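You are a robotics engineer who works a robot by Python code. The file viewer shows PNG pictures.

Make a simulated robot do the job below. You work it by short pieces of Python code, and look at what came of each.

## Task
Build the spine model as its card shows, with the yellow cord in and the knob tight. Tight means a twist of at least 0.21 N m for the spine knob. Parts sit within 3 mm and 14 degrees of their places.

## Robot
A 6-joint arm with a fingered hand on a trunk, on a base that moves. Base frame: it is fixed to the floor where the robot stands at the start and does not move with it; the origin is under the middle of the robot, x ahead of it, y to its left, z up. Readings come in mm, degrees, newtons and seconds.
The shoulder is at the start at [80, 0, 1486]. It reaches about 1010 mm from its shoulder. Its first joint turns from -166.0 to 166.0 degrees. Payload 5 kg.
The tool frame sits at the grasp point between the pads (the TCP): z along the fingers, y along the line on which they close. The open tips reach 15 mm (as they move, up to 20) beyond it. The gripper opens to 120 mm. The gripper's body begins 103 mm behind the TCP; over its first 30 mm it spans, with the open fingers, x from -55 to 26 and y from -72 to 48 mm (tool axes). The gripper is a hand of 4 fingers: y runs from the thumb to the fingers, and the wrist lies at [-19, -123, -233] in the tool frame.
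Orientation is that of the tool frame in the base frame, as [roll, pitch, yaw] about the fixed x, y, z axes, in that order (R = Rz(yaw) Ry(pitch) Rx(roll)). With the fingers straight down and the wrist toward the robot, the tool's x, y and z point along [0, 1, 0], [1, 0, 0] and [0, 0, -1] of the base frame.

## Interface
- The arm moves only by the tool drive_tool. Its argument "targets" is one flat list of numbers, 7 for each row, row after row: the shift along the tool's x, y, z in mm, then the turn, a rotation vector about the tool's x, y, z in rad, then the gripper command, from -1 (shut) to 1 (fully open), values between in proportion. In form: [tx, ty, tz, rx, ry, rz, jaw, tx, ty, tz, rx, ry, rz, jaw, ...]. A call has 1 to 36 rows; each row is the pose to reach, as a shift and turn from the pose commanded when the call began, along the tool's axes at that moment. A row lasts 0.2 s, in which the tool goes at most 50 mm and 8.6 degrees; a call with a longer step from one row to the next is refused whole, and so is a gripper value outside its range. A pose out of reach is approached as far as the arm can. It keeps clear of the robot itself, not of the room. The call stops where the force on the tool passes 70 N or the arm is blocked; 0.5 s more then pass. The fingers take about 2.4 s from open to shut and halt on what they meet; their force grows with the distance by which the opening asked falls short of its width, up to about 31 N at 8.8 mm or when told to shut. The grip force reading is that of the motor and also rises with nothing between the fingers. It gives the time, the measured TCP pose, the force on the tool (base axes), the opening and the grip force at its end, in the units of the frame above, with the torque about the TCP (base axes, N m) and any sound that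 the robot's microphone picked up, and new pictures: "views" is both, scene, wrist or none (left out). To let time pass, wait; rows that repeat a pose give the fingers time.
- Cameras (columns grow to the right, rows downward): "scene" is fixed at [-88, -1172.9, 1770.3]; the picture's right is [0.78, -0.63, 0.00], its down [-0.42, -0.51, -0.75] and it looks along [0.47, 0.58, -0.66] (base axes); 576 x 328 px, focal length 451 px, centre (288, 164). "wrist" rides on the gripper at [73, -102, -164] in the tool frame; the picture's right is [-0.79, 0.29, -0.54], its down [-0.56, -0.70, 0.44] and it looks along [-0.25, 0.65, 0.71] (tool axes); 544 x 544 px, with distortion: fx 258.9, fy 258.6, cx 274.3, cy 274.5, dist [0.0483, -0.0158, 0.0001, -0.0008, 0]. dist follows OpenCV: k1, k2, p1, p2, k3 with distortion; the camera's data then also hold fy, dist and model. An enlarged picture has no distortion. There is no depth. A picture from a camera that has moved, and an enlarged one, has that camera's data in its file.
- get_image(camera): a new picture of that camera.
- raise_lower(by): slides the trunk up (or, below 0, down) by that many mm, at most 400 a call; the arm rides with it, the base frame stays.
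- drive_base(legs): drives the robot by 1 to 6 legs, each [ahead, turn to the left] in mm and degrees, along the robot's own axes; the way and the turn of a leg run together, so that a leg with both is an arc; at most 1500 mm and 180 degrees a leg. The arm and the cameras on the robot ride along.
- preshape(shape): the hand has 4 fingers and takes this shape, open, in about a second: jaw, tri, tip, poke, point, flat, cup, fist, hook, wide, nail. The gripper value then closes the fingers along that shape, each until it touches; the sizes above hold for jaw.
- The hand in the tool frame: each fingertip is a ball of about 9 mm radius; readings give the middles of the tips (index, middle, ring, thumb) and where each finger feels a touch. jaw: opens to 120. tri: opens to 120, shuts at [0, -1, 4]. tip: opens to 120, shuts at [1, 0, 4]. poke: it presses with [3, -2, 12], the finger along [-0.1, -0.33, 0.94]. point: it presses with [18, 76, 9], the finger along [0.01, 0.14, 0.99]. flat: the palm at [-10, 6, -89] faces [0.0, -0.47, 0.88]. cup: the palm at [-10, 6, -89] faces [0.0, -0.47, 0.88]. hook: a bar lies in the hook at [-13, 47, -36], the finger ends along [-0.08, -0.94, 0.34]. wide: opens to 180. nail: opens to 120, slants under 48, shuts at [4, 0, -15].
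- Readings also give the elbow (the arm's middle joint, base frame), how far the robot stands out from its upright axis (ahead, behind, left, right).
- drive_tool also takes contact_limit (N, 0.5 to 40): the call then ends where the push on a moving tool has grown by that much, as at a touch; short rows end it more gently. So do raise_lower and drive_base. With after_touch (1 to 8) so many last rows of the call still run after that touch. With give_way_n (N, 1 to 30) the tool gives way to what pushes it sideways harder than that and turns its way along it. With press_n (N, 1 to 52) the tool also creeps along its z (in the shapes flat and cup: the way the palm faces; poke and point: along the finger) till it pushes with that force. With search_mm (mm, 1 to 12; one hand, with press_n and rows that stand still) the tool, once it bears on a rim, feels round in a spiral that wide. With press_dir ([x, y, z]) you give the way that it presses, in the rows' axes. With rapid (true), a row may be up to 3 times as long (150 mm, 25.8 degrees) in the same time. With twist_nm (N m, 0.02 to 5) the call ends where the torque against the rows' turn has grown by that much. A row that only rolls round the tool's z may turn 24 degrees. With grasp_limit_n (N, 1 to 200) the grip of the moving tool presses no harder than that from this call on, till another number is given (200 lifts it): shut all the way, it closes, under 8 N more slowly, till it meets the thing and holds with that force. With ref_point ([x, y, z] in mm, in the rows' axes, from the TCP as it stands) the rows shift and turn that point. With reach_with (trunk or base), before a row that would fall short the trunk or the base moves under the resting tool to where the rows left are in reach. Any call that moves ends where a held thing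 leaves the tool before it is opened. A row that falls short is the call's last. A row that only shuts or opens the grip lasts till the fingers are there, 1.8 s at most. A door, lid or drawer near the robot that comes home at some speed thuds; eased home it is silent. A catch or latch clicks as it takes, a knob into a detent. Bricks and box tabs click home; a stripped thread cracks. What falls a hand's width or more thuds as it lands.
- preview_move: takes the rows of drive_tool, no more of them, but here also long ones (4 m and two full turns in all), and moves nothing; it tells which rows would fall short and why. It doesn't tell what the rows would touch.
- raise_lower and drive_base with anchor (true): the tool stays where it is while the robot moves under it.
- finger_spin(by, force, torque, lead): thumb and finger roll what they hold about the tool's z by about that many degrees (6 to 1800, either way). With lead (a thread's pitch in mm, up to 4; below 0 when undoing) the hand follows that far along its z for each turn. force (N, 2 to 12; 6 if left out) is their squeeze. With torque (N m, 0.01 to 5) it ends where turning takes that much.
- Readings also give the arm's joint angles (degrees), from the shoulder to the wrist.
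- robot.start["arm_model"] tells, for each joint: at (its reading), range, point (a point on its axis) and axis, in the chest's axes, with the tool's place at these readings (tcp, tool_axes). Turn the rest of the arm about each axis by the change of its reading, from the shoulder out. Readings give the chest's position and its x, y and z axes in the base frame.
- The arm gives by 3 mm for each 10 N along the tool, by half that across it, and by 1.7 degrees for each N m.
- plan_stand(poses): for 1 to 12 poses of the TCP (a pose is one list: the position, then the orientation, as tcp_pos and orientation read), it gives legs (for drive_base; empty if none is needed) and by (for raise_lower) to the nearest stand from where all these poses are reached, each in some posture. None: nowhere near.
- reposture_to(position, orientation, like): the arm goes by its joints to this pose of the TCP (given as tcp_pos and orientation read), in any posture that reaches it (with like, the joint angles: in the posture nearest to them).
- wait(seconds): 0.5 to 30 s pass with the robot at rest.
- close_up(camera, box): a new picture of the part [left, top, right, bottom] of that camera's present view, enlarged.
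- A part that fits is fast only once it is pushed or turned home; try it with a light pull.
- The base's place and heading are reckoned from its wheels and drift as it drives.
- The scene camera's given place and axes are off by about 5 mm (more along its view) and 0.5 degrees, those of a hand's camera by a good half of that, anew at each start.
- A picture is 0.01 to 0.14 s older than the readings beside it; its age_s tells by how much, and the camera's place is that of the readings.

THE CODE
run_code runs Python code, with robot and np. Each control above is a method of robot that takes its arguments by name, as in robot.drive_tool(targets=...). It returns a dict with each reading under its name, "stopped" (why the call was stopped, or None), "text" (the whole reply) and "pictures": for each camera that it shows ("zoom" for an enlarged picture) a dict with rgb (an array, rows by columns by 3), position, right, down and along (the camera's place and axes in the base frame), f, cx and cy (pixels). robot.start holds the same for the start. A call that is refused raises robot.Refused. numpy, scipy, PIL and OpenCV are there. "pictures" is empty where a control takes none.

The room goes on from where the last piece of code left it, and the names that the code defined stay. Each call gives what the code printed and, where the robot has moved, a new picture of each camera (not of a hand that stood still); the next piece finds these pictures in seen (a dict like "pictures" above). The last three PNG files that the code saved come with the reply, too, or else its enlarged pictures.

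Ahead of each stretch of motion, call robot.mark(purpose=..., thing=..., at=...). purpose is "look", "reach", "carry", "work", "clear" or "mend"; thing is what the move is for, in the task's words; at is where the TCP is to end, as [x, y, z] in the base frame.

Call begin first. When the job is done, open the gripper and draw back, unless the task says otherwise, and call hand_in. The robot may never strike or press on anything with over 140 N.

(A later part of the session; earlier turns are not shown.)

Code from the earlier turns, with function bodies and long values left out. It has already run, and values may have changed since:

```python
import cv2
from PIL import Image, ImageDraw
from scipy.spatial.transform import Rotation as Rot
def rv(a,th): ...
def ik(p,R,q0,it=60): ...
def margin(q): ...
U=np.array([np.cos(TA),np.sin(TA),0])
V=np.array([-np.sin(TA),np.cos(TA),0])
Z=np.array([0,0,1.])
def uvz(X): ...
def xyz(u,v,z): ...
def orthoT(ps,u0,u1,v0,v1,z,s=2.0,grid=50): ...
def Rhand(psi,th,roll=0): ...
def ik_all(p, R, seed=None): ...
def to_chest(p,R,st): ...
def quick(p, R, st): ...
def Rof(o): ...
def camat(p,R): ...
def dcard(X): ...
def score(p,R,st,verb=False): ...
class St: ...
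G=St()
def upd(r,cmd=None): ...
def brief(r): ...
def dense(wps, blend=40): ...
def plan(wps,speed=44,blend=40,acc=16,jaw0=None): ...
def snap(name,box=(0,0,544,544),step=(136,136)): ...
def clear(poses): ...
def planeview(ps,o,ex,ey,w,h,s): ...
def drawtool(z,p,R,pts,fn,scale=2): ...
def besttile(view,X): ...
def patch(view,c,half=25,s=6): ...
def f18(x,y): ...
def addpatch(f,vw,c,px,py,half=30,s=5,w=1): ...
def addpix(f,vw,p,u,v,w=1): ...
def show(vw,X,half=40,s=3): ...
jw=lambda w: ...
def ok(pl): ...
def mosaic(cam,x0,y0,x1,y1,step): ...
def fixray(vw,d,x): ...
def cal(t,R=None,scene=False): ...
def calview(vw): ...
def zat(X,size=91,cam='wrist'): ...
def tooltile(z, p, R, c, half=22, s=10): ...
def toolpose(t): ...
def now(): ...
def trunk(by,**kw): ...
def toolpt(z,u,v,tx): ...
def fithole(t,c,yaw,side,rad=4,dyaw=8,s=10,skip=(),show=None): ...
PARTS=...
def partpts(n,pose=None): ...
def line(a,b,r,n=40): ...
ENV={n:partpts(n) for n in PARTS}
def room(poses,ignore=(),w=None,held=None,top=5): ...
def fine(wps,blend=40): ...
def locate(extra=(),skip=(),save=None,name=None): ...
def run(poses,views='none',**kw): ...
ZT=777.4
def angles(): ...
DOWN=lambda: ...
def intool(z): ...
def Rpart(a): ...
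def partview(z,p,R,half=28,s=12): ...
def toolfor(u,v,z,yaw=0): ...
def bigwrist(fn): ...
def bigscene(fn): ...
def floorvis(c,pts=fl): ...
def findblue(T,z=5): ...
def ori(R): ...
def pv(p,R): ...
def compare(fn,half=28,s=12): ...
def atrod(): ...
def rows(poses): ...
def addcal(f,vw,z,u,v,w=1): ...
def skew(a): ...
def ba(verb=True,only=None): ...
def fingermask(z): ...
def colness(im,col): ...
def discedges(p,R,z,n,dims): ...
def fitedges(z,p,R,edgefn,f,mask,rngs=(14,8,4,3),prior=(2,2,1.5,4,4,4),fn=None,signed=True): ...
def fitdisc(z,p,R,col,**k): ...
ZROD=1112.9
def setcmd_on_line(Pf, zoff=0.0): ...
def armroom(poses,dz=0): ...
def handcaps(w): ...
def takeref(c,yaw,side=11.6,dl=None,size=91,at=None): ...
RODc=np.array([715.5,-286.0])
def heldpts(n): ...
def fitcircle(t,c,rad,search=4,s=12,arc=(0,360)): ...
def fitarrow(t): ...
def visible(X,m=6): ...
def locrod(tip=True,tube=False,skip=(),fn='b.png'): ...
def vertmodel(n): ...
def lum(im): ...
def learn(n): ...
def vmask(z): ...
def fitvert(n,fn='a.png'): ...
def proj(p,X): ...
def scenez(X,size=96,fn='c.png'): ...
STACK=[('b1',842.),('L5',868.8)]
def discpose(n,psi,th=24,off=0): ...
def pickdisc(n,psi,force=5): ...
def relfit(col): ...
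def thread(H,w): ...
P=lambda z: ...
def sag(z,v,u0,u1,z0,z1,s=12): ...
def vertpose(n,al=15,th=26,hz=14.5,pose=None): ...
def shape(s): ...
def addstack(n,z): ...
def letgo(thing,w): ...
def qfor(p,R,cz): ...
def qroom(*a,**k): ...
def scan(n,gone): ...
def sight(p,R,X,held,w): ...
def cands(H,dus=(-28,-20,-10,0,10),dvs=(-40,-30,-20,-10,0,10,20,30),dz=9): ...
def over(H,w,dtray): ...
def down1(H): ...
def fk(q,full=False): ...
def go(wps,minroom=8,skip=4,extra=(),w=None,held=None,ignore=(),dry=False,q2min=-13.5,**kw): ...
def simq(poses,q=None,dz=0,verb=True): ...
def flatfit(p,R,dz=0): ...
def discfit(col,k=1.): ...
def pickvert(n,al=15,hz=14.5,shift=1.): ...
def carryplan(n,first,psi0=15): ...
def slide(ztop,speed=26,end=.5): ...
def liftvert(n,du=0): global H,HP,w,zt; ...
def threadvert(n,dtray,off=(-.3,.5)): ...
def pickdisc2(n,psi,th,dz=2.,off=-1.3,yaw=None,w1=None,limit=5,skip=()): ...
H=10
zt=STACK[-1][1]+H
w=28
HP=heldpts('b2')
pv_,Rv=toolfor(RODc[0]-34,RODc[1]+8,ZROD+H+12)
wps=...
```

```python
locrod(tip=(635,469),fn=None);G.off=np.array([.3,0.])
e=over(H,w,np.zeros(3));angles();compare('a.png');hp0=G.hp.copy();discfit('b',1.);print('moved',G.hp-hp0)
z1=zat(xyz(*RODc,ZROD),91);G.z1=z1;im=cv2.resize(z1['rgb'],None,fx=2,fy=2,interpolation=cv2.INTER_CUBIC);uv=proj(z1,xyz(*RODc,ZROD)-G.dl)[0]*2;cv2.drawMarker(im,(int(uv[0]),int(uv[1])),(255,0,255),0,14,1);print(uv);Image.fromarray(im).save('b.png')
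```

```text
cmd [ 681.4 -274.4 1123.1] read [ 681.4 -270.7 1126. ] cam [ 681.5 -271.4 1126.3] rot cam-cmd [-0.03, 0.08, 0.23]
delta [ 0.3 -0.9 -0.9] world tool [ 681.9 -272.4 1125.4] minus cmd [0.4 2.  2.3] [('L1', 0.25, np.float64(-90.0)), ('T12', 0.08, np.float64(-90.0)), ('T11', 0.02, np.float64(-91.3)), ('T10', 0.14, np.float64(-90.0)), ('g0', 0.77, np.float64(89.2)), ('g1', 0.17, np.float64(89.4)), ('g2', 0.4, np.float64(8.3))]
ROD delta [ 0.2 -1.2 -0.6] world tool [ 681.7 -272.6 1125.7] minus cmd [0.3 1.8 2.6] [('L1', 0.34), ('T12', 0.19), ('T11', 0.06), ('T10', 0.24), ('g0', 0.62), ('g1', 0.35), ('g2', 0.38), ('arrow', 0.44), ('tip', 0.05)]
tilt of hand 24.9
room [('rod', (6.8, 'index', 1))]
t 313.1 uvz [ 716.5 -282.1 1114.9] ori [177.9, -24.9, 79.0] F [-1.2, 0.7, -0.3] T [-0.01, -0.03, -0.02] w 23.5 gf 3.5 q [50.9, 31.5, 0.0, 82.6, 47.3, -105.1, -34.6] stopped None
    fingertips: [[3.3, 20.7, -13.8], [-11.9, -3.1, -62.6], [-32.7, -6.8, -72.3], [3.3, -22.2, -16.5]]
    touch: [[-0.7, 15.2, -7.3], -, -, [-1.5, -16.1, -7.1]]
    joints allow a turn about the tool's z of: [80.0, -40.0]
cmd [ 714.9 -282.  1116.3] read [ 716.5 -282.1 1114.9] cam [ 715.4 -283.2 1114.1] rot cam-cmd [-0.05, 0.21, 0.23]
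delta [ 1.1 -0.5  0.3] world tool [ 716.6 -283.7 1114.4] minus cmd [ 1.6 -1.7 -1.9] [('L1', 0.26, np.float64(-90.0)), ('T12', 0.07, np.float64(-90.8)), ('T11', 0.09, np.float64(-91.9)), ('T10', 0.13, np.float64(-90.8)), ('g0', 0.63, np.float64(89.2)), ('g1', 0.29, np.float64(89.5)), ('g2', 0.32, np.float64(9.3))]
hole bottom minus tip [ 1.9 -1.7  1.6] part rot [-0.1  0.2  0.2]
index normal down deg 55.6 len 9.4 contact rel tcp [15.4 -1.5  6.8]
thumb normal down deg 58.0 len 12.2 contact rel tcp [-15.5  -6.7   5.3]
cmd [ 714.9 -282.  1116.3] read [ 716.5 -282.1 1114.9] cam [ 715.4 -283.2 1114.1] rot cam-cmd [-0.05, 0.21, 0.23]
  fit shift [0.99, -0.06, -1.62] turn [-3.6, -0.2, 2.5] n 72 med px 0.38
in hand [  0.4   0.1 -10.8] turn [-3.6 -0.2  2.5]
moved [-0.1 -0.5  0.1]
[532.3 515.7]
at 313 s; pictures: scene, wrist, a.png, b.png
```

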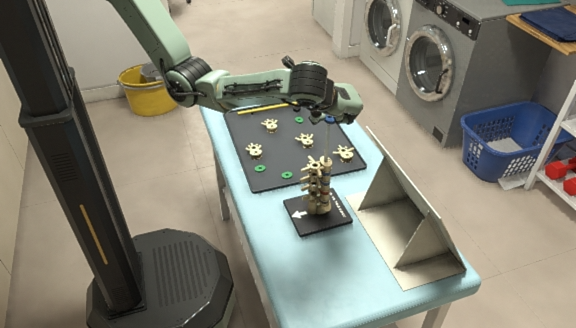

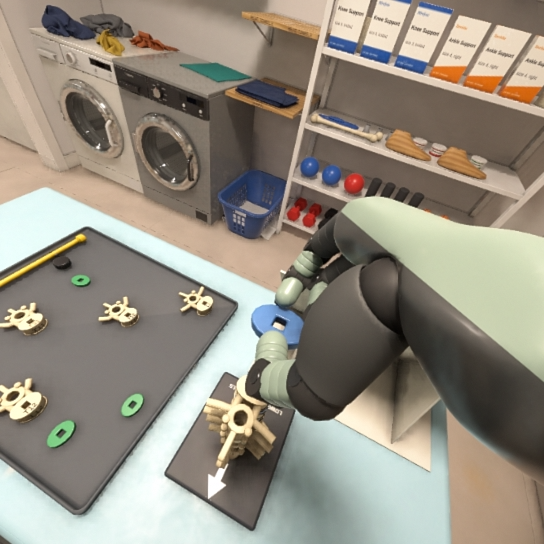

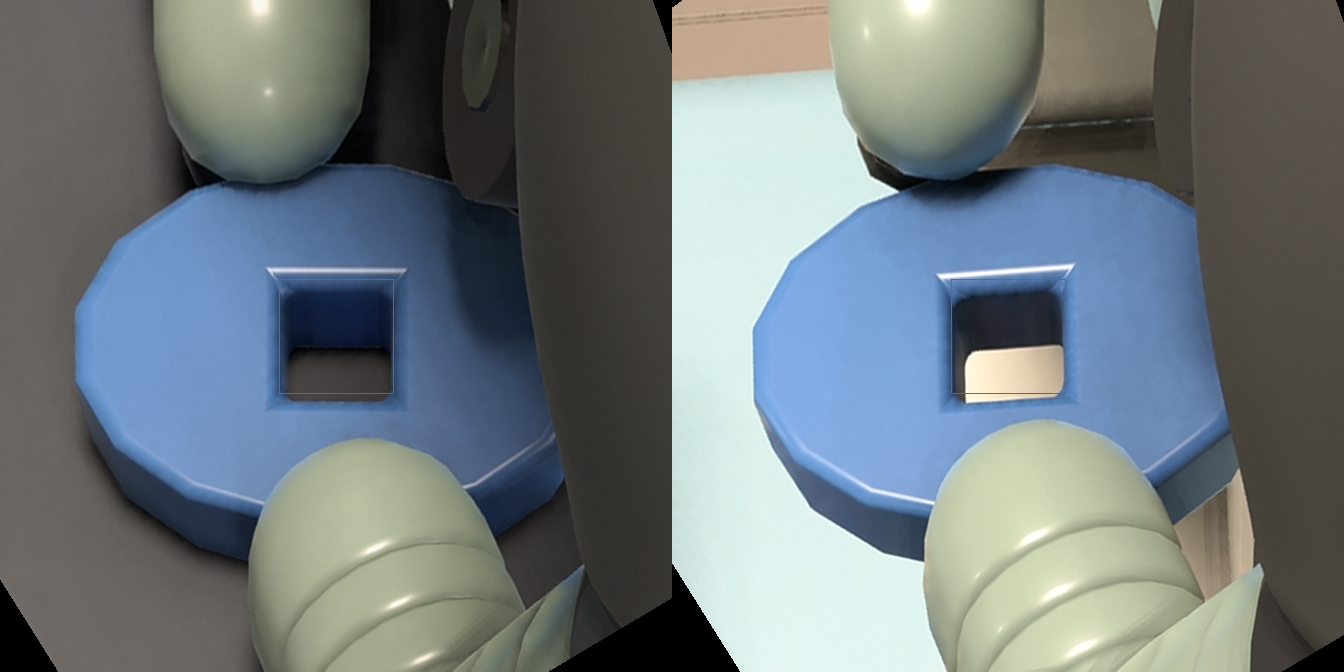

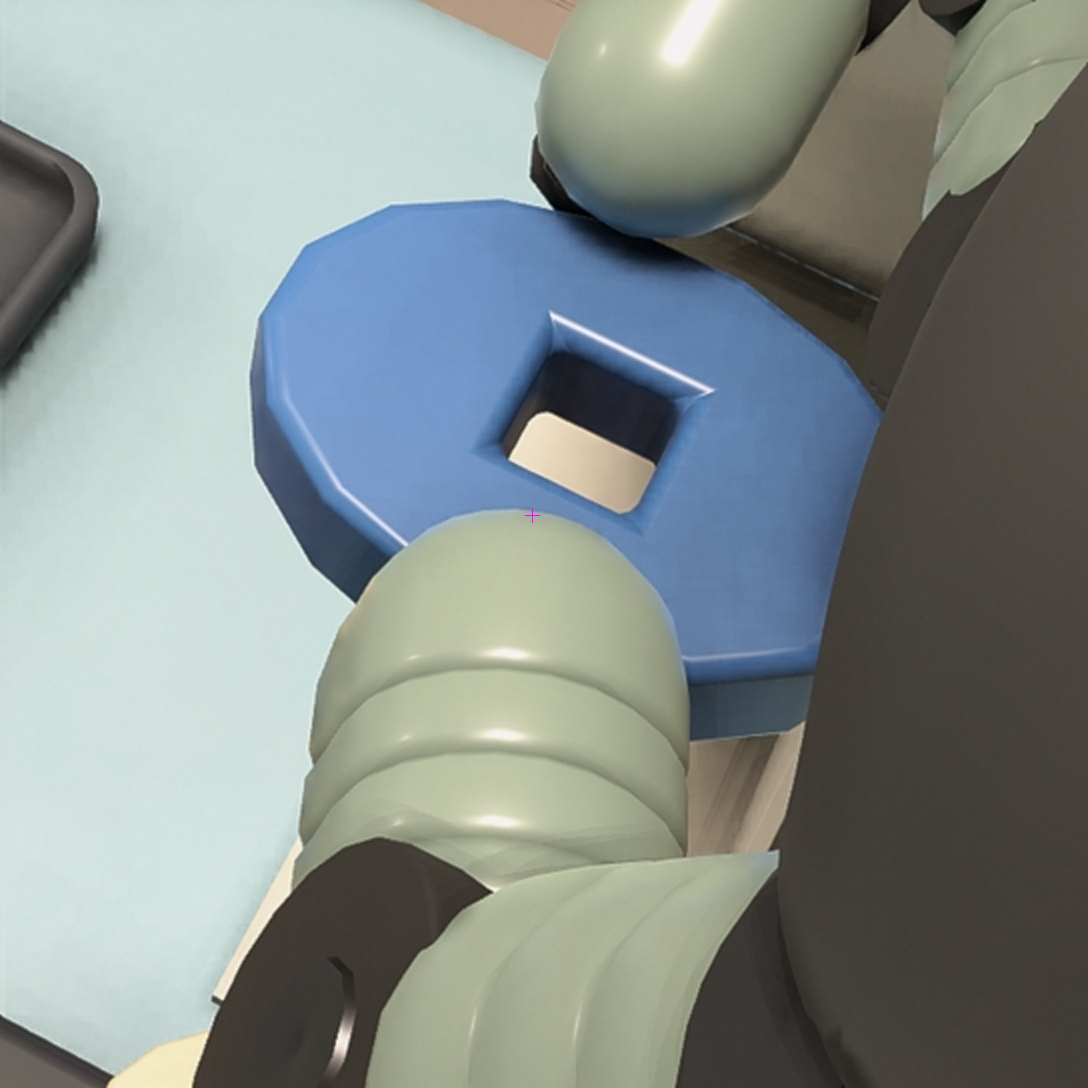

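```python
b=G.wp+G.tR@(G.hp+G.hR@np.array([0,0,-H]));e=uvz(b)-np.array([*RODc,ZROD]);print(e)
G.cmd=(G.wp.copy(),G.cmd[1]);G.off=np.array([-.2,.3])
r=run([P(z) for z in [ZROD+H+e[2]-.3]+list(np.linspace(ZROD+H+e[2],1088,7)[1:])],contact_limit=4);angles();compare('a.png')
```

```text
[ 1.8 -1.8  1.4]
t 314.8 uvz [ 712.9 -281.6 1098.9] ori [-179.7, -25.1, 76.1] F [1.2, -1.2, -0.9] T [0.0, 0.01, -0.01] w 23.5 gf 5.1 q [50.5, 30.5, 0.0, 82.5, 45.1, -104.3, -33.4] stopped stopped in row 5: the force on the tool changed by as much as was asked; the commanded pose now lies on the row's line, as far along as the tool got
    fingertips: [[3.3, 20.7, -13.8], [-11.6, -3.0, -65.1], [-33.0, -6.1, -73.9], [3.3, -22.2, -16.5]]
    touch: [[-0.9, 14.9, -6.9], -, -, [-1.4, -15.3, -7.0]]
    joints allow a turn about the tool's z of: [80.0, -40.0]
    stopped in row 5: the force on the tool changed by as much as was asked; the commanded pose now lies on the row's line, as far along as the tool got
index normal down deg 53.6 len 9.9 contact rel tcp [15.3 -2.   5.8]
thumb normal down deg 57.2 len 12.6 contact rel tcp [-14.7  -5.9   5.8]
cmd [ 712.9 -281.6 1098.9] read [ 712.9 -281.6 1098.9] cam [ 712.5 -280.4 1099.9] rot cam-cmd [-0.21, 0.38, -0.05]
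at 315 s; pictures: scene, wrist, a.png
```

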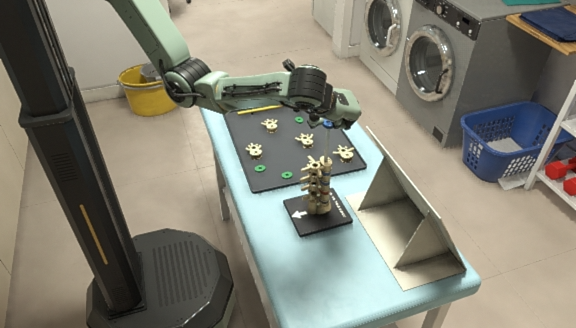

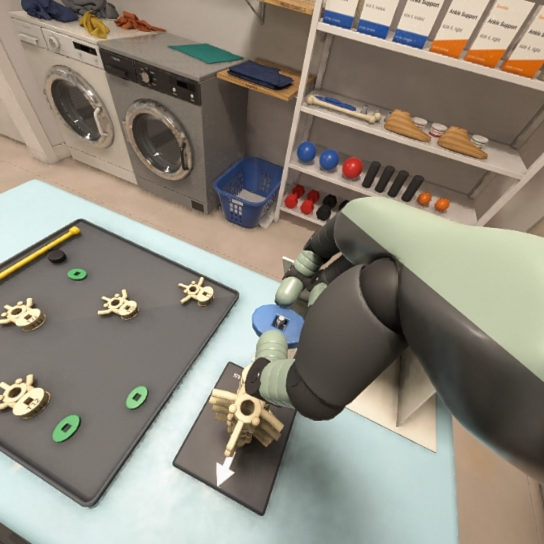

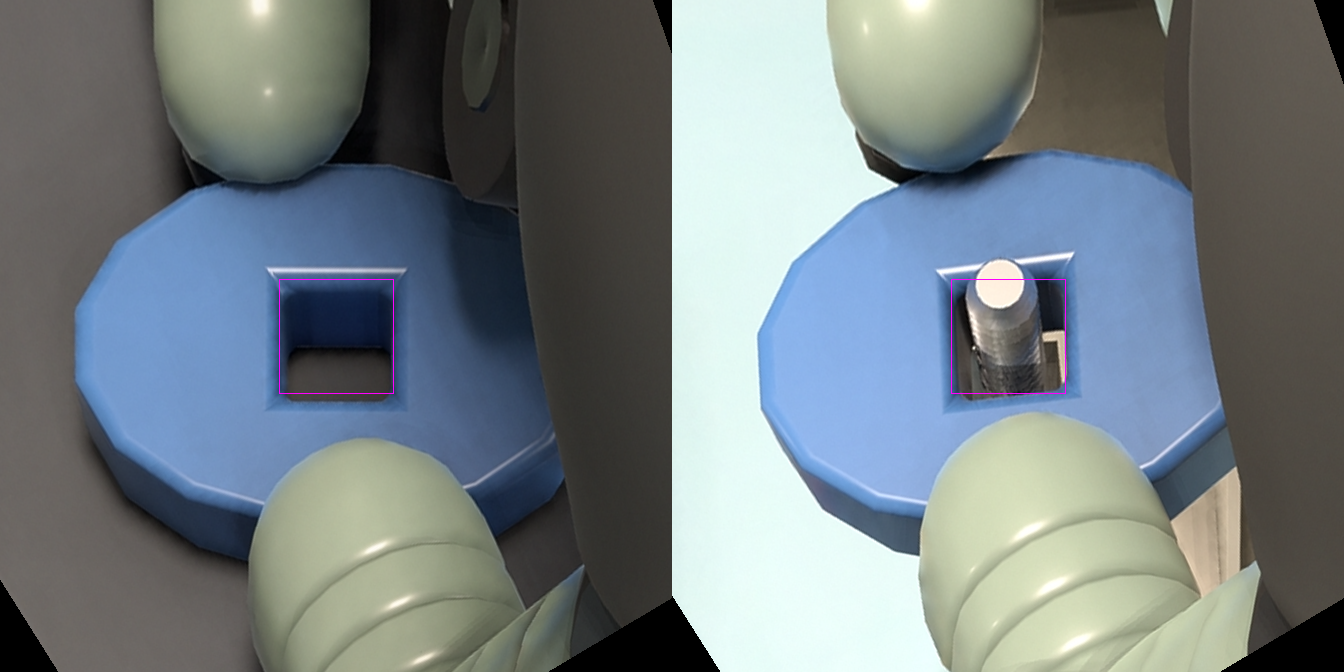

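```python
def relfit(col,pr=(2,2,.5,6,6,6)):
    if 'fit' not in G.ref: G.ref['fit']=fitdisc(G.ref['z'],G.ref['p'],G.ref['R'],col,prior=(2,2,.02,.05,.05,4))[:2]
    pa,Ra=G.ref['fit'];R0_=Ra@G.ref['R'].T@G.hR
    pb,Rb,im=fitdisc(G.z2,pa+(G.hp-G.ref['p']),R0_,col,prior=pr);G.im=im;return pb,Rb
discfit('b',1.);Image.fromarray(G.im).save('b.png');locrod(fn='c.png')
b=G.wp+G.tR@(G.hp+G.hR@np.array([0,0,-H]));print('bottom minus rod',uvz(b)-np.array([*RODc,0]),'top',uvz(G.wp+G.tR@G.hp)-np.array([*RODc,0]),'part rot',uvz(np.degrees(Rot.from_matrix(G.tR@G.hR@Rpart(0).T).as_rotvec())))
scenez(xyz(*RODc,1110),48,'a.png')
```

```text
fit shift [0.1, -0.19, 0.71] turn [-3.8, -1.8, 0.2] n 56 med px 0.16
in hand [  0.5   0.2 -11.5] turn [-7.4 -2.1  2.8]
cmd [ 712.9 -281.6 1098.9] read [ 712.9 -281.6 1098.9] cam [ 712.5 -280.4 1099.9] rot cam-cmd [-0.21, 0.38, -0.05]
delta [ 0.7 -1.5  0. ] world tool [ 713.2 -281.9 1100. ] minus cmd [ 0.3 -0.3  1.1] [('L1', 0.08, np.float64(-90.0)), ('T12', 0.17, np.float64(-90.9)), ('T11', 0.21, np.float64(-91.5)), ('T10', 0.11, np.float64(-90.6)), ('g0', 0.52, np.float64(89.8)), ('g1', 0.18, np.float64(89.4)), ('g2', 0.16, np.float64(10.2))]
ROD delta [ 0.2 -1.8 -0.4] world tool [ 712.8 -282.2 1099.5] minus cmd [-0.1 -0.6  0.6] [('L1', 0.64), ('T12', 0.78), ('T11', 0.85), ('T10', 0.75), ('g0', 0.16), ('g1', 0.62), ('g2', 0.5), ('arrow', 0.67), ('tip', 0.15)]
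bottom minus rod [  -1.7   -1.2 1100.2] top [  -2.    -0.5 1110.1] part rot [-4.  -1.4  0.2]
at 315 s; pictures: b.png, c.png, a.png
```

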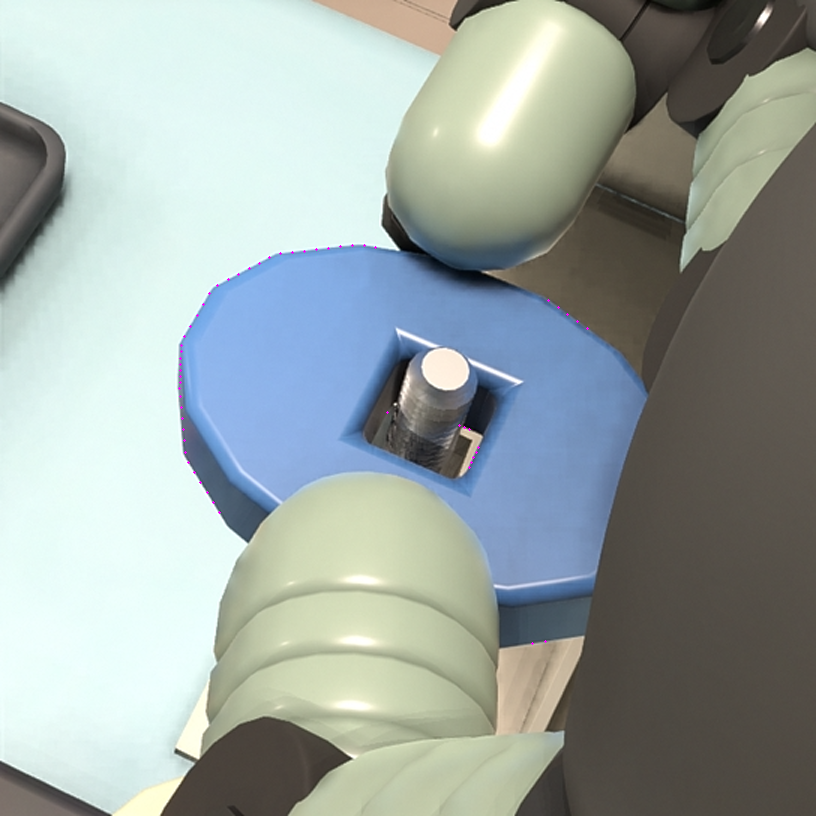

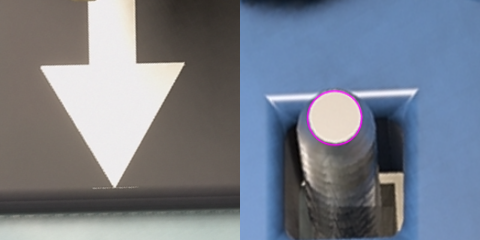

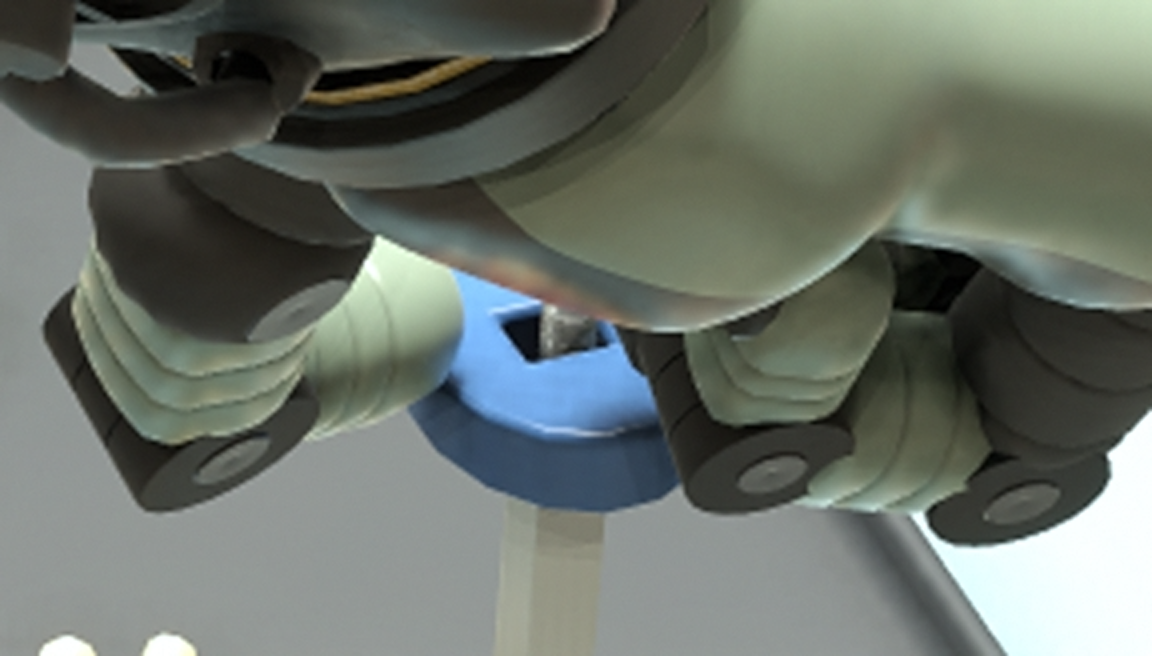

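```python
discfit('b',.85);G.cmd=(G.wp.copy(),G.cmd[1]);G.off=np.array([0,0.])
r=run([P(z) for z in (1111,1109,1105,1100,1094,1088)],contact_limit=4);angles();compare('a.png');print(uvz(np.array(G.r['contact_force'])))
```

```text
fit shift [-0.02, -0.0, 0.05] turn [-0.0, 0.0, -0.0] n 56 med px 0.16
in hand [  0.5   0.2 -11.5] turn [-6.3 -1.7  2.8]
t 316.5 uvz [ 715.7 -279.2 1078.2] ori [-178.7, -28.1, 75.8] F [-0.1, -0.1, -0.7] T [-0.01, -0.02, -0.02] w 23.7 gf 2.9 q [50.6, 31.1, 0.0, 76.9, 45.7, -102.7, -34.9] stopped None
    fingertips: [[4.1, 20.4, -14.8], [-11.9, -2.7, -63.4], [-33.1, -6.9, -72.9], [3.1, -24.3, -15.5]]
    touch: [[-0.6, 14.9, -8.1], -, -, [-2.9, -16.3, -6.9]]
    joints allow a turn about the tool's z of: [90.0, -50.0]
index normal down deg 54.3 len 9.9 contact rel tcp [15.4 -2.6  6.6]
thumb normal down deg 53.3 len 13.2 contact rel tcp [-15.4  -7.7   5. ]
cmd [ 714.6 -281.1 1077.6] read [ 715.7 -279.2 1078.2] cam [ 714.1 -279.2 1077.3] rot cam-cmd [-0.03, 0.16, 0.2]
[-0.1 -0.1 -0.7]
at 316 s; pictures: scene, wrist, a.png
```

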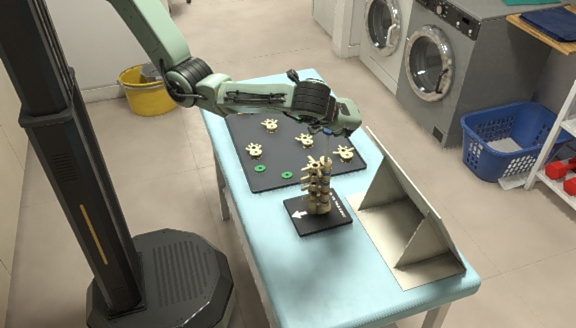

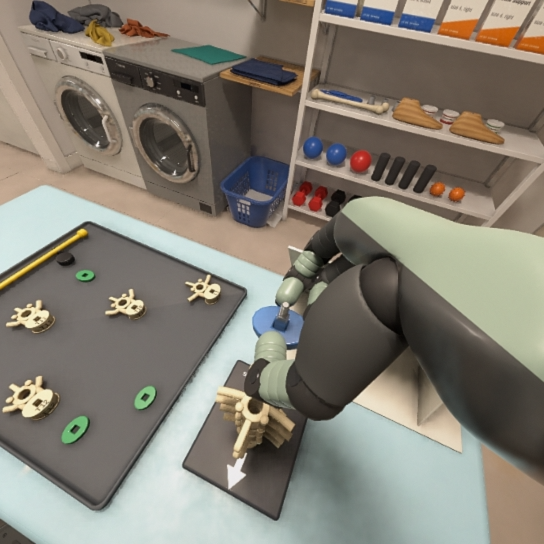

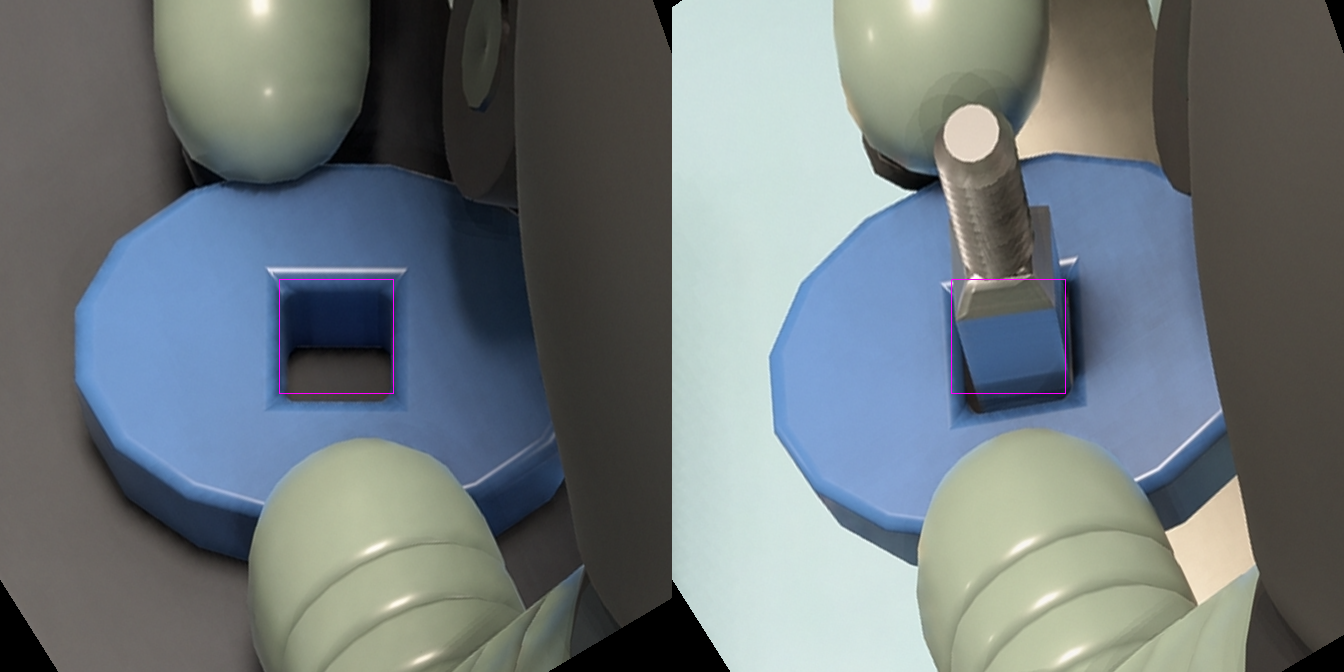

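```python
G.off=np.array([0,-.3]);room([P(zt)],w=26,top=2)
if slide(zt,end=1.3) and G.r['contact_force'][2]<8:
    scenez(xyz(*RODc,zt-20),64,'b.png')
    robot.mark(purpose='clear',thing='blue disc',at=list(G.cmd[0]-V*50+Z*30))
    pa,Ra=G.cmd;run([(pa,Ra,jw(42))]*2,grasp_limit_n=200);addstack('b2',zt)
    pg,Rg,wg=vertpose('L1')
    wps=[(pa-V*14+Z*14,Ra,jw(42),10),(pa-V*48+Z*32-U*14,Rhand(88,26),jw(42),22),(xyz(630,-332,1025),Rhand(62,25),jw(50),40),(xyz(645,-190,1010),Rhand(35,25),jw(75),50),(xyz(790,-95,900),Rhand(20,26),1,60),(pg+Z*52-U*10,Rg,1,20),(pg+Z*36,Rg,1)]
    robot.mark(purpose='reach',thing='vertebra L1',at=list(pg))
    if go(wps,minroom=10,skip=2): shape('tip');locate(extra=('L1',),save='a.png');scenez(xyz(*RODc,960),64)
```

```text
room [('stack', (5.5, 'index', 0)), ('rod', (6.2, 'index', 0))]
rows 10 ikerr 0.0001 maxstep 3.1 min [  50.8   30.3    0.    60.7   44.3 -102.   -46.7] max [ 50.8  31.2   0.   75.7  45.6 -90.9 -35.5] end [ 50.8  30.5   0.   60.7  44.3 -90.9 -46.7]
t 318.5 uvz [ 714.7 -279.6  975.2] ori [-178.6, -27.9, 75.2] F [0.8, 0.3, 1.5] T [0.01, -0.02, -0.02] w 24.1 gf 3.4 q [50.5, 29.9, 0.0, 61.8, 44.0, -90.9, -46.1] stopped None
    fingertips: [[3.9, 20.5, -13.9], [-11.9, -2.7, -63.4], [-33.1, -6.9, -72.9], [2.5, -23.2, -17.2]]
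    touch: [[-0.3, 15.3, -7.7], -, -, [-0.8, -15.8, -7.2]]
    joints allow a turn about the tool's z of: [150.0, -30.0]
index normal down deg 53.5 len 9.1 contact rel tcp [15.8 -2.2  6.3]
thumb normal down deg 55.0 len 12.9 contact rel tcp [-15.1  -5.7   6.3]
cmd [ 714.6 -281.4  975.1] read [ 714.7 -279.6  975.2] cam [ 713.8 -280.6  975.5] rot cam-cmd [-0.26, 0.27, -0.19]
top [ 714.7 -285.5  986. ] aim 984.2
t 320.1 uvz [ 714.6 -279.2  974.6] ori [-178.6, -27.9, 75.2] F [0.1, -0.1, 0.3] T [-0.01, -0.01, -0.03] w 41.4 gf 0.0 q [50.5, 29.8, 0.0, 61.9, 44.0, -90.8, -46.1] stopped None
    mean force: [-0.05, -0.34, 0.56]
    fingertips: [[3.5, 30.5, -13.9], [-11.6, -6.0, -55.4], [-32.9, -8.4, -66.0], [2.4, -31.6, -16.6]]
    joints allow a turn about the tool's z of: [150.0, -30.0]
rows 19 ikerr 0.0001 maxstep 14.6 min [  2.4  -9.2   0.   54.5 -40.6 -91.9 -46.6] max [ 60.1  31.5   0.  118.4  44.3 -45.9 103. ] end [  2.4  19.2   0.   54.5 -40.6 -45.9 103. ]
arm room [('rod', (120, 0)), ('T10', (172, 18)), ('stack', (182, 0))]
room [('stack', (12.8, 'index', 0)), ('rod', (14.9, 'index', 0)), ('rim', (37.9, 'index', 55)), ('L1', (41.4, 'index', 55)), ('card', (61.7, 'index', 0))]
t 324.4 uvz [879.1 -79.1 829.8] ori [179.6, -25.8, -5.1] F [-0.2, -0.5, -0.6] T [-0.04, 0.01, 0.05] w 111.3 gf 0.1 q [2.0, 19.7, 0.0, 53.2, -41.7, -45.7, 104.2] stopped None
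    fingertips: [[0.4, 67.1, 4.1], [-11.6, -6.0, -55.4], [-32.9, -8.4, -66.0], [0.8, -69.2, 1.9]]
    joints allow a turn about the tool's z of: [50.0, -40.0]
cmd [877.7 -79.4 831.5] read [878.7 -79.3 829.7] cam [879.  -78.3 829.7] rot cam-cmd [-0.28, 0.1, -0.14]
delta [-0.  -1.3  0.7] world tool [879.  -79.5 830.4] minus cmd [ 1.3 -0.1 -1.1] [('L1', 0.06, np.float64(-90.0))]
at 328 s; pictures: scene, wrist, b.png, a.png, c.png
```

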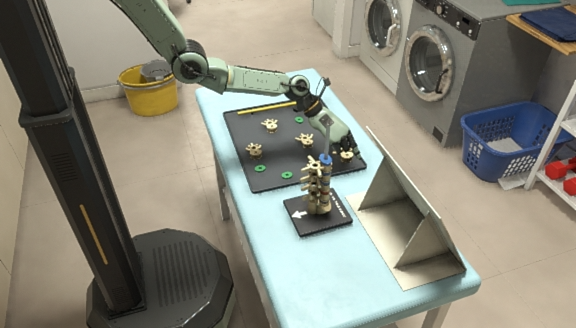

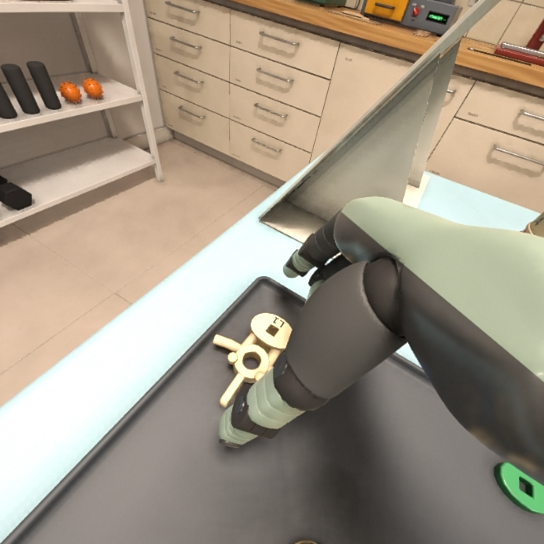

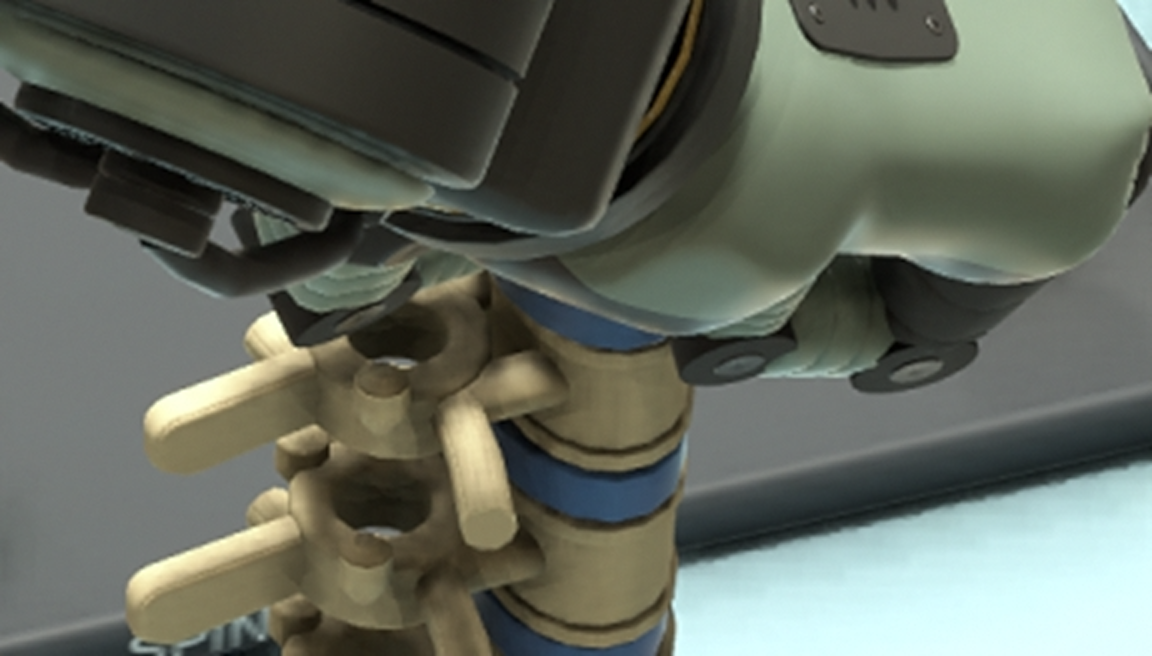

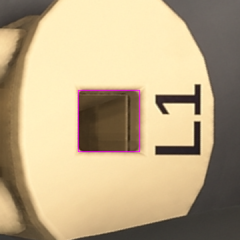

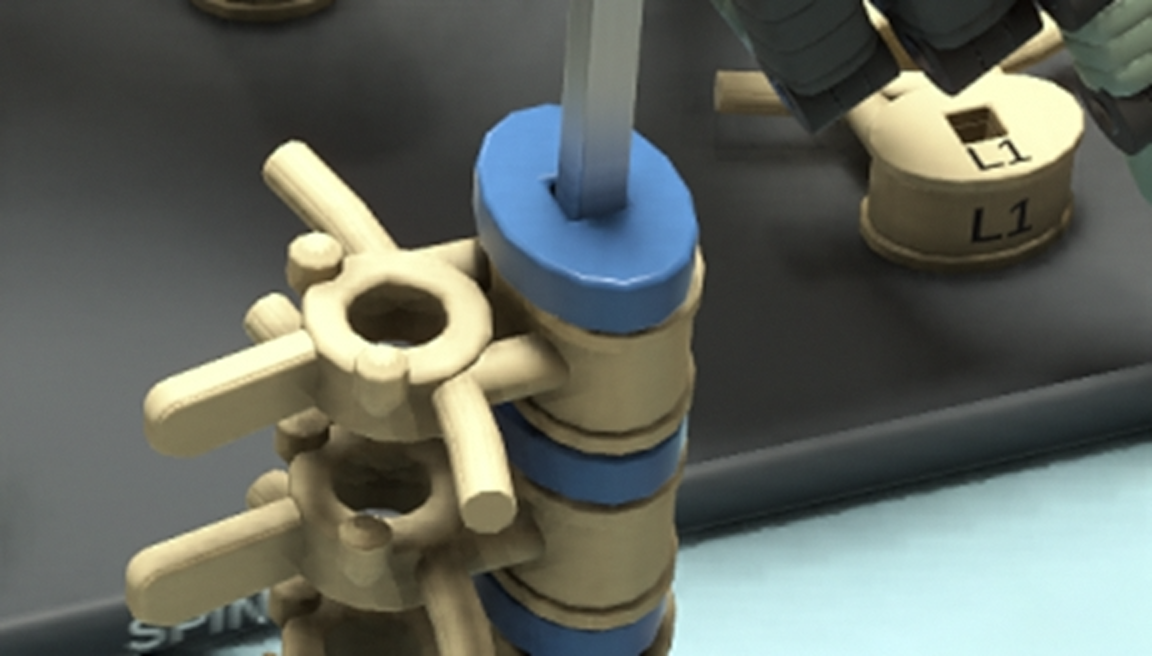

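```python
if pickvert('L1',hz=14.6,shift=.6):
    if 49<G.r['width']<58: liftvert('L1',-1)
```

```text
room 2.7
room [('L1', (2.8, 'thumb', 0)), ('rim', (17.9, 'index', 0)), ('T10', (59.8, 'thumb', 0))]
t 331.8 uvz [876.  -77.9 794.7] ori [179.6, -25.8, -5.1] F [0.4, 0.1, 0.3] T [0.03, 0.02, 0.0] w 67.6 gf 0.2 q [2.0, 22.9, 0.0, 41.6, -48.1, -39.8, 112.9] stopped None
    fingertips: [[-0.3, 43.1, 5.4], [-11.6, -6.0, -55.4], [-32.9, -8.4, -66.0], [0.1, -43.9, 4.0]]
    joints allow a turn about the tool's z of: [30.0, -40.0]
t 333.5 uvz [875.9 -78.1 794.4] ori [179.6, -25.8, -5.1] F [-0.8, 0.4, 0.2] T [-0.05, 0.01, 0.0] w 54.1 gf 9.5 q [2.0, 23.0, 0.0, 41.5, -48.2, -39.7, 113.0] stopped None
    mean force: [0.07, 0.08, -0.13]
    fingertips: [[-0.3, 35.9, 5.1], [-11.3, -5.3, -64.9], [-33.3, -7.8, -73.7], [-0.4, -38.5, 4.0]]
    touch: [[1.5, 30.0, 4.3], -, -, [0.2, -29.2, 0.6]]
    joints allow a turn about the tool's z of: [30.0, -40.0]
index normal down deg -13.6 len 6.2 contact rel tcp [ 10.9 -28.2  -3. ]
thumb normal down deg -19.9 len 9.9 contact rel tcp [-7.1 28.3 -0.6]
cmd [877.8 -80.  795.1] read [875.9 -78.1 794.4] cam [875.8 -79.5 794.7] rot cam-cmd [-0.32, 0.17, -0.11]
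delta [0. 0. 0.] world tool [875.8 -79.5 794.7] minus cmd [-2.   0.5 -0.4] []
ref [882.9 -93.4 800.5] -89.1
in tool [ 5.5 15.3 -3.7]
t 334.8 uvz [872.2 -78.8 836.7] ori [179.6, -25.8, -5.1] F [0.3, -0.3, -0.4] T [0.01, 0.02, -0.01] w 53.6 gf 9.4 q [2.0, 17.8, 0.0, 57.4, -40.3, -47.5, 102.1] stopped None
    fingertips: [[-0.3, 35.9, 5.1], [-11.5, -3.0, -70.2], [-33.5, -5.4, -78.3], [-0.4, -38.5, 4.0]]
    touch: [[0.6, 30.1, 5.2], -, -, [0.2, -30.0, 1.0]]
    joints allow a turn about the tool's z of: [60.0, -40.0]
index normal down deg -2.6 len 5.9 contact rel tcp [ 10.5 -28.4  -4.2]
thumb normal down deg -19.5 len 9.0 contact rel tcp [-7.2 29.1 -1. ]
cmd [870.8 -79.5 836.7] read [872.2 -78.8 836.7] cam [873.4 -78.3 837.4] rot cam-cmd [-0.35, 0.15, -0.03]
  fit shift [-0.09, 0.12, -0.06] turn [-0.8, 0.1, 0.0] n 95 med px 0.13
at 335 s; pictures: scene, wrist, a.png, b.png, c.png
```

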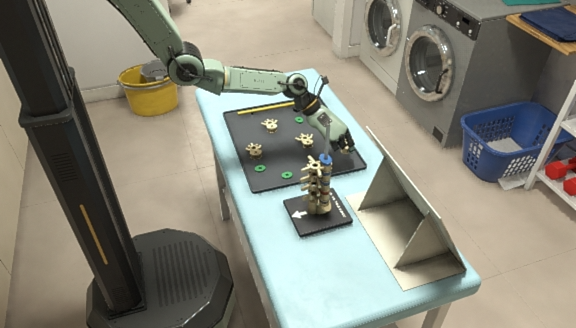

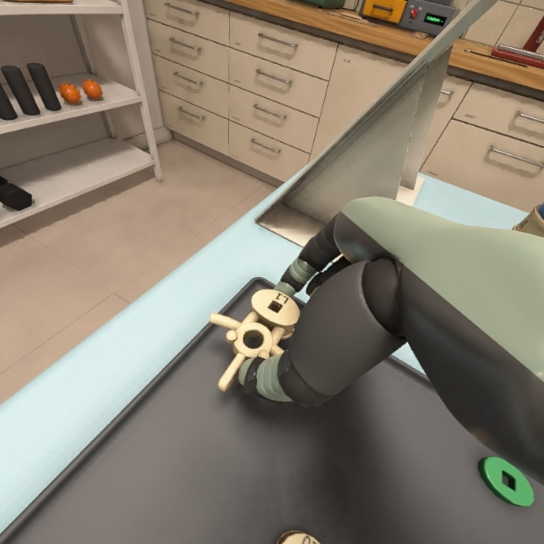

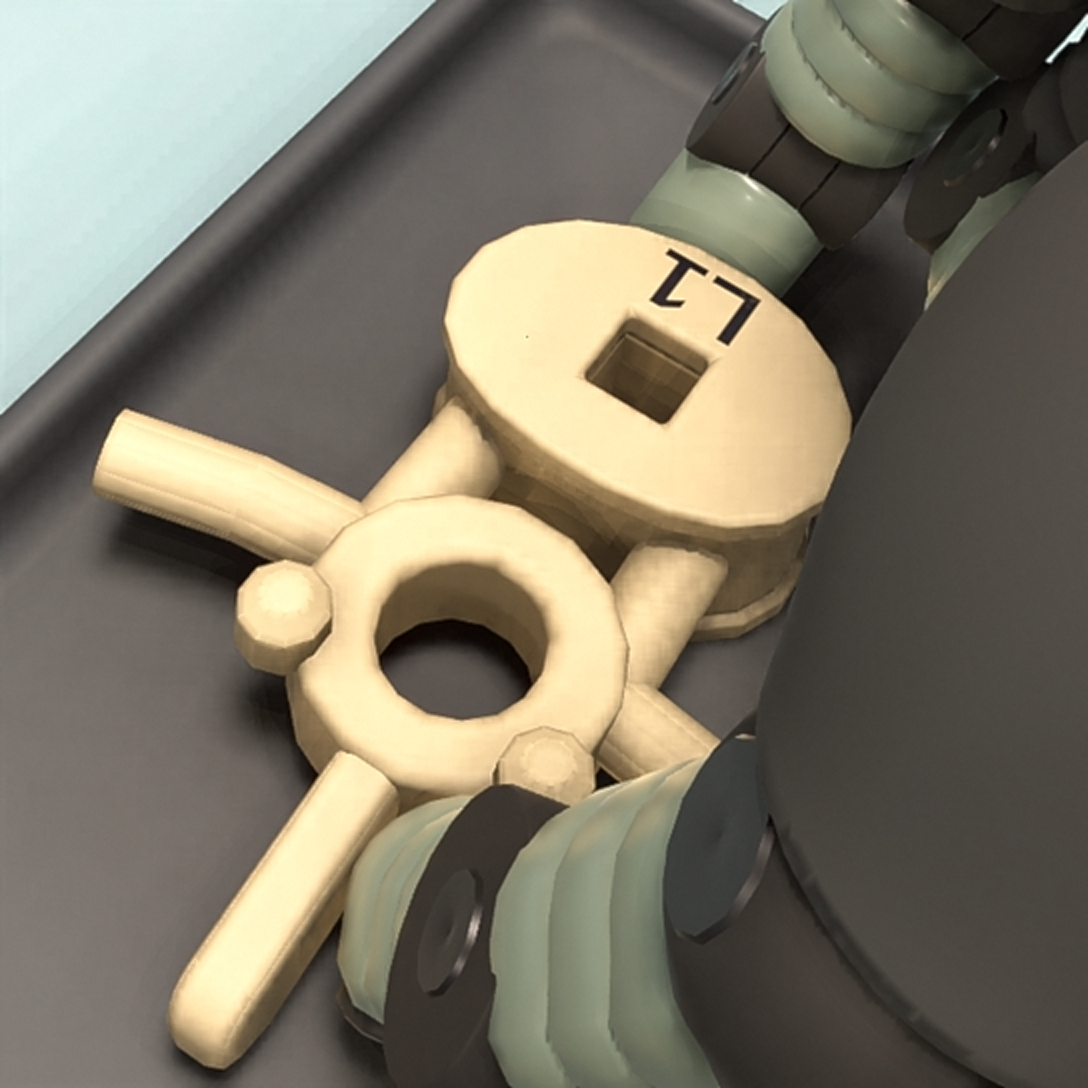

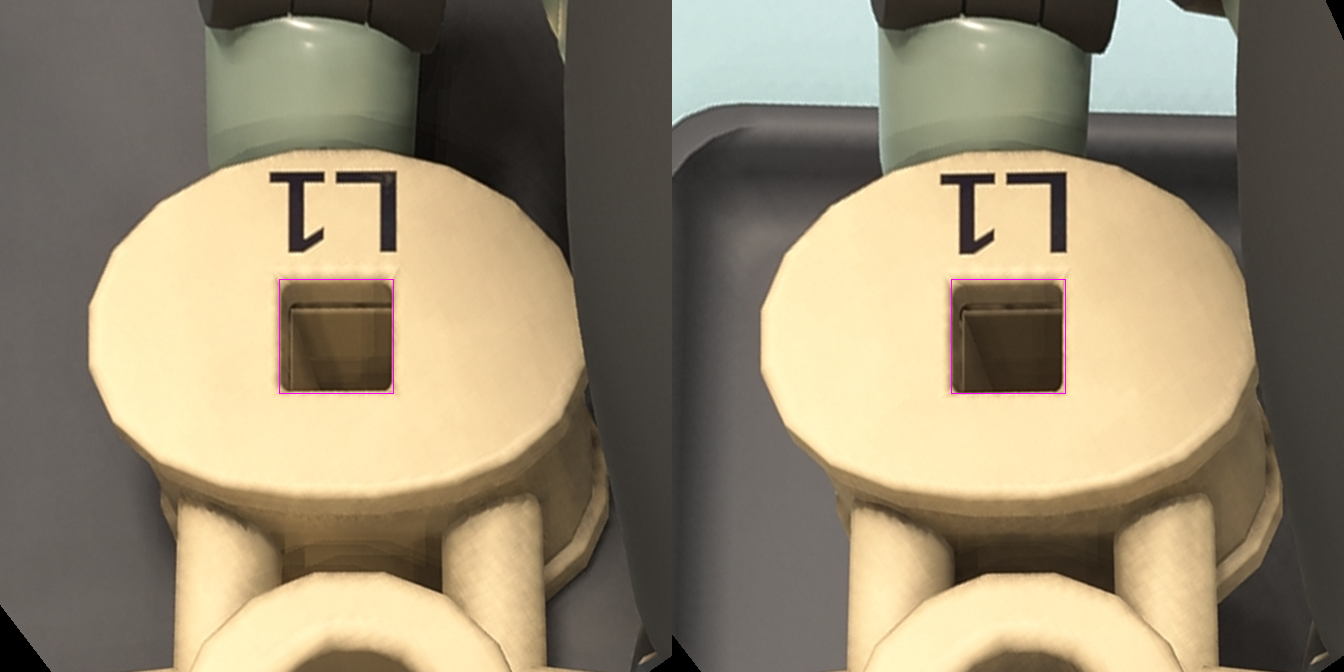

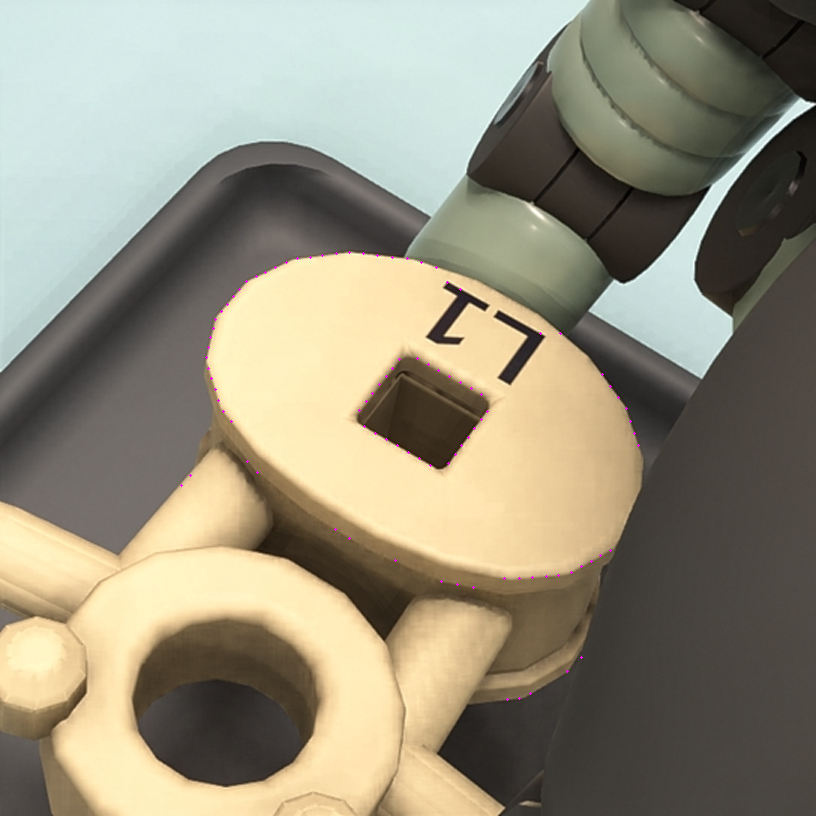

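```python
wps=carryplan('L1',[(xyz(835,-80,905),Rhand(24,26),-1,50),(xyz(740,-120,1050),Rhand(56,26),-1,60)])
if go(wps,held=HP,w=w,minroom=7): atrod();G.hp,G.hR=fitvert('L1');locrod(fn='c.png')
```

```text
rows 16 ikerr 0.0001 maxstep 15.5 min [   2.9    1.2    0.    62.2  -37.4 -112.2  -40.6] max [ 55.   39.8   0.  115.3  48.8 -48.2  97.5] end [  53.9   39.8    0.    71.9   48.3 -111.   -40.6]
arm room [('rod', (169, 5)), ('T10', (189, 0)), ('T12', (197, 0))]
room [('rod', (10.8, 'held', 42)), ('rim', (73.0, 'index', 0)), ('T10', (86.3, 'thumb', 0)), ('card', (93.2, 'index', 13)), ('stack', (94.5, 'palm', 11))]
t 338.5 uvz [ 702.4 -322.1 1142.5] ori [179.7, -26.8, 83.9] F [-0.2, -0.3, 0.0] T [-0.02, 0.03, 0.02] w 53.4 gf 8.9 q [53.6, 39.7, 0.0, 72.5, 48.4, -111.3, -39.9] stopped None
    fingertips: [[-0.3, 35.9, 5.1], [-11.7, -2.3, -70.2], [-33.5, -5.4, -78.3], [0.3, -37.2, 4.5]]
    touch: [[1.1, 29.4, 5.2], -, -, [0.2, -30.4, 0.7]]
    joints allow a turn about the tool's z of: [70.0, -20.0]
index normal down deg -4.4 len 6.6 contact rel tcp [27.7 10.4 -4. ]
thumb normal down deg -25.7 len 7.8 contact rel tcp [-29.6  -6.9  -0.7]
cmd [ 700.6 -324.  1139.2] read [ 702.4 -322.1 1142.5] cam [ 702.6 -322.  1141.5] rot cam-cmd [0.16, 0.22, 0.06]
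pred tip px [390.9 562.7]
  fit shift [0.05, 0.42, -0.55] turn [-2.4, 0.2, 0.3] n 93 med px 0.19
cmd [ 700.6 -324.  1139.2] read [ 702.4 -322.1 1142.5] cam [ 702.6 -322.  1141.5] rot cam-cmd [0.16, 0.22, 0.06]
delta [-1.6 -1.1  0.6] world tool [ 700.9 -323.  1142.1] minus cmd [0.3 0.9 2.9] [('T12', 0.34, np.float64(-90.6)), ('T11', 0.22, np.float64(-90.3)), ('T10', 0.16, np.float64(-91.1)), ('g0', 0.32, np.float64(89.4)), ('g1', 0.48, np.float64(89.1)), ('g2', 0.55, np.float64(8.5))]
ROD delta [-1.5 -1.6  1.4] world tool [ 701.  -323.6 1142.9] minus cmd [0.4 0.4 3.8] [('T12', 0.23), ('T11', 0.22), ('T10', 0.33), ('g0', 0.33), ('g1', 0.35), ('g2', 0.96), ('arrow', 0.9), ('tip', 0.05)]
at 338 s; pictures: scene, wrist, b.png, a.png, c.png
```

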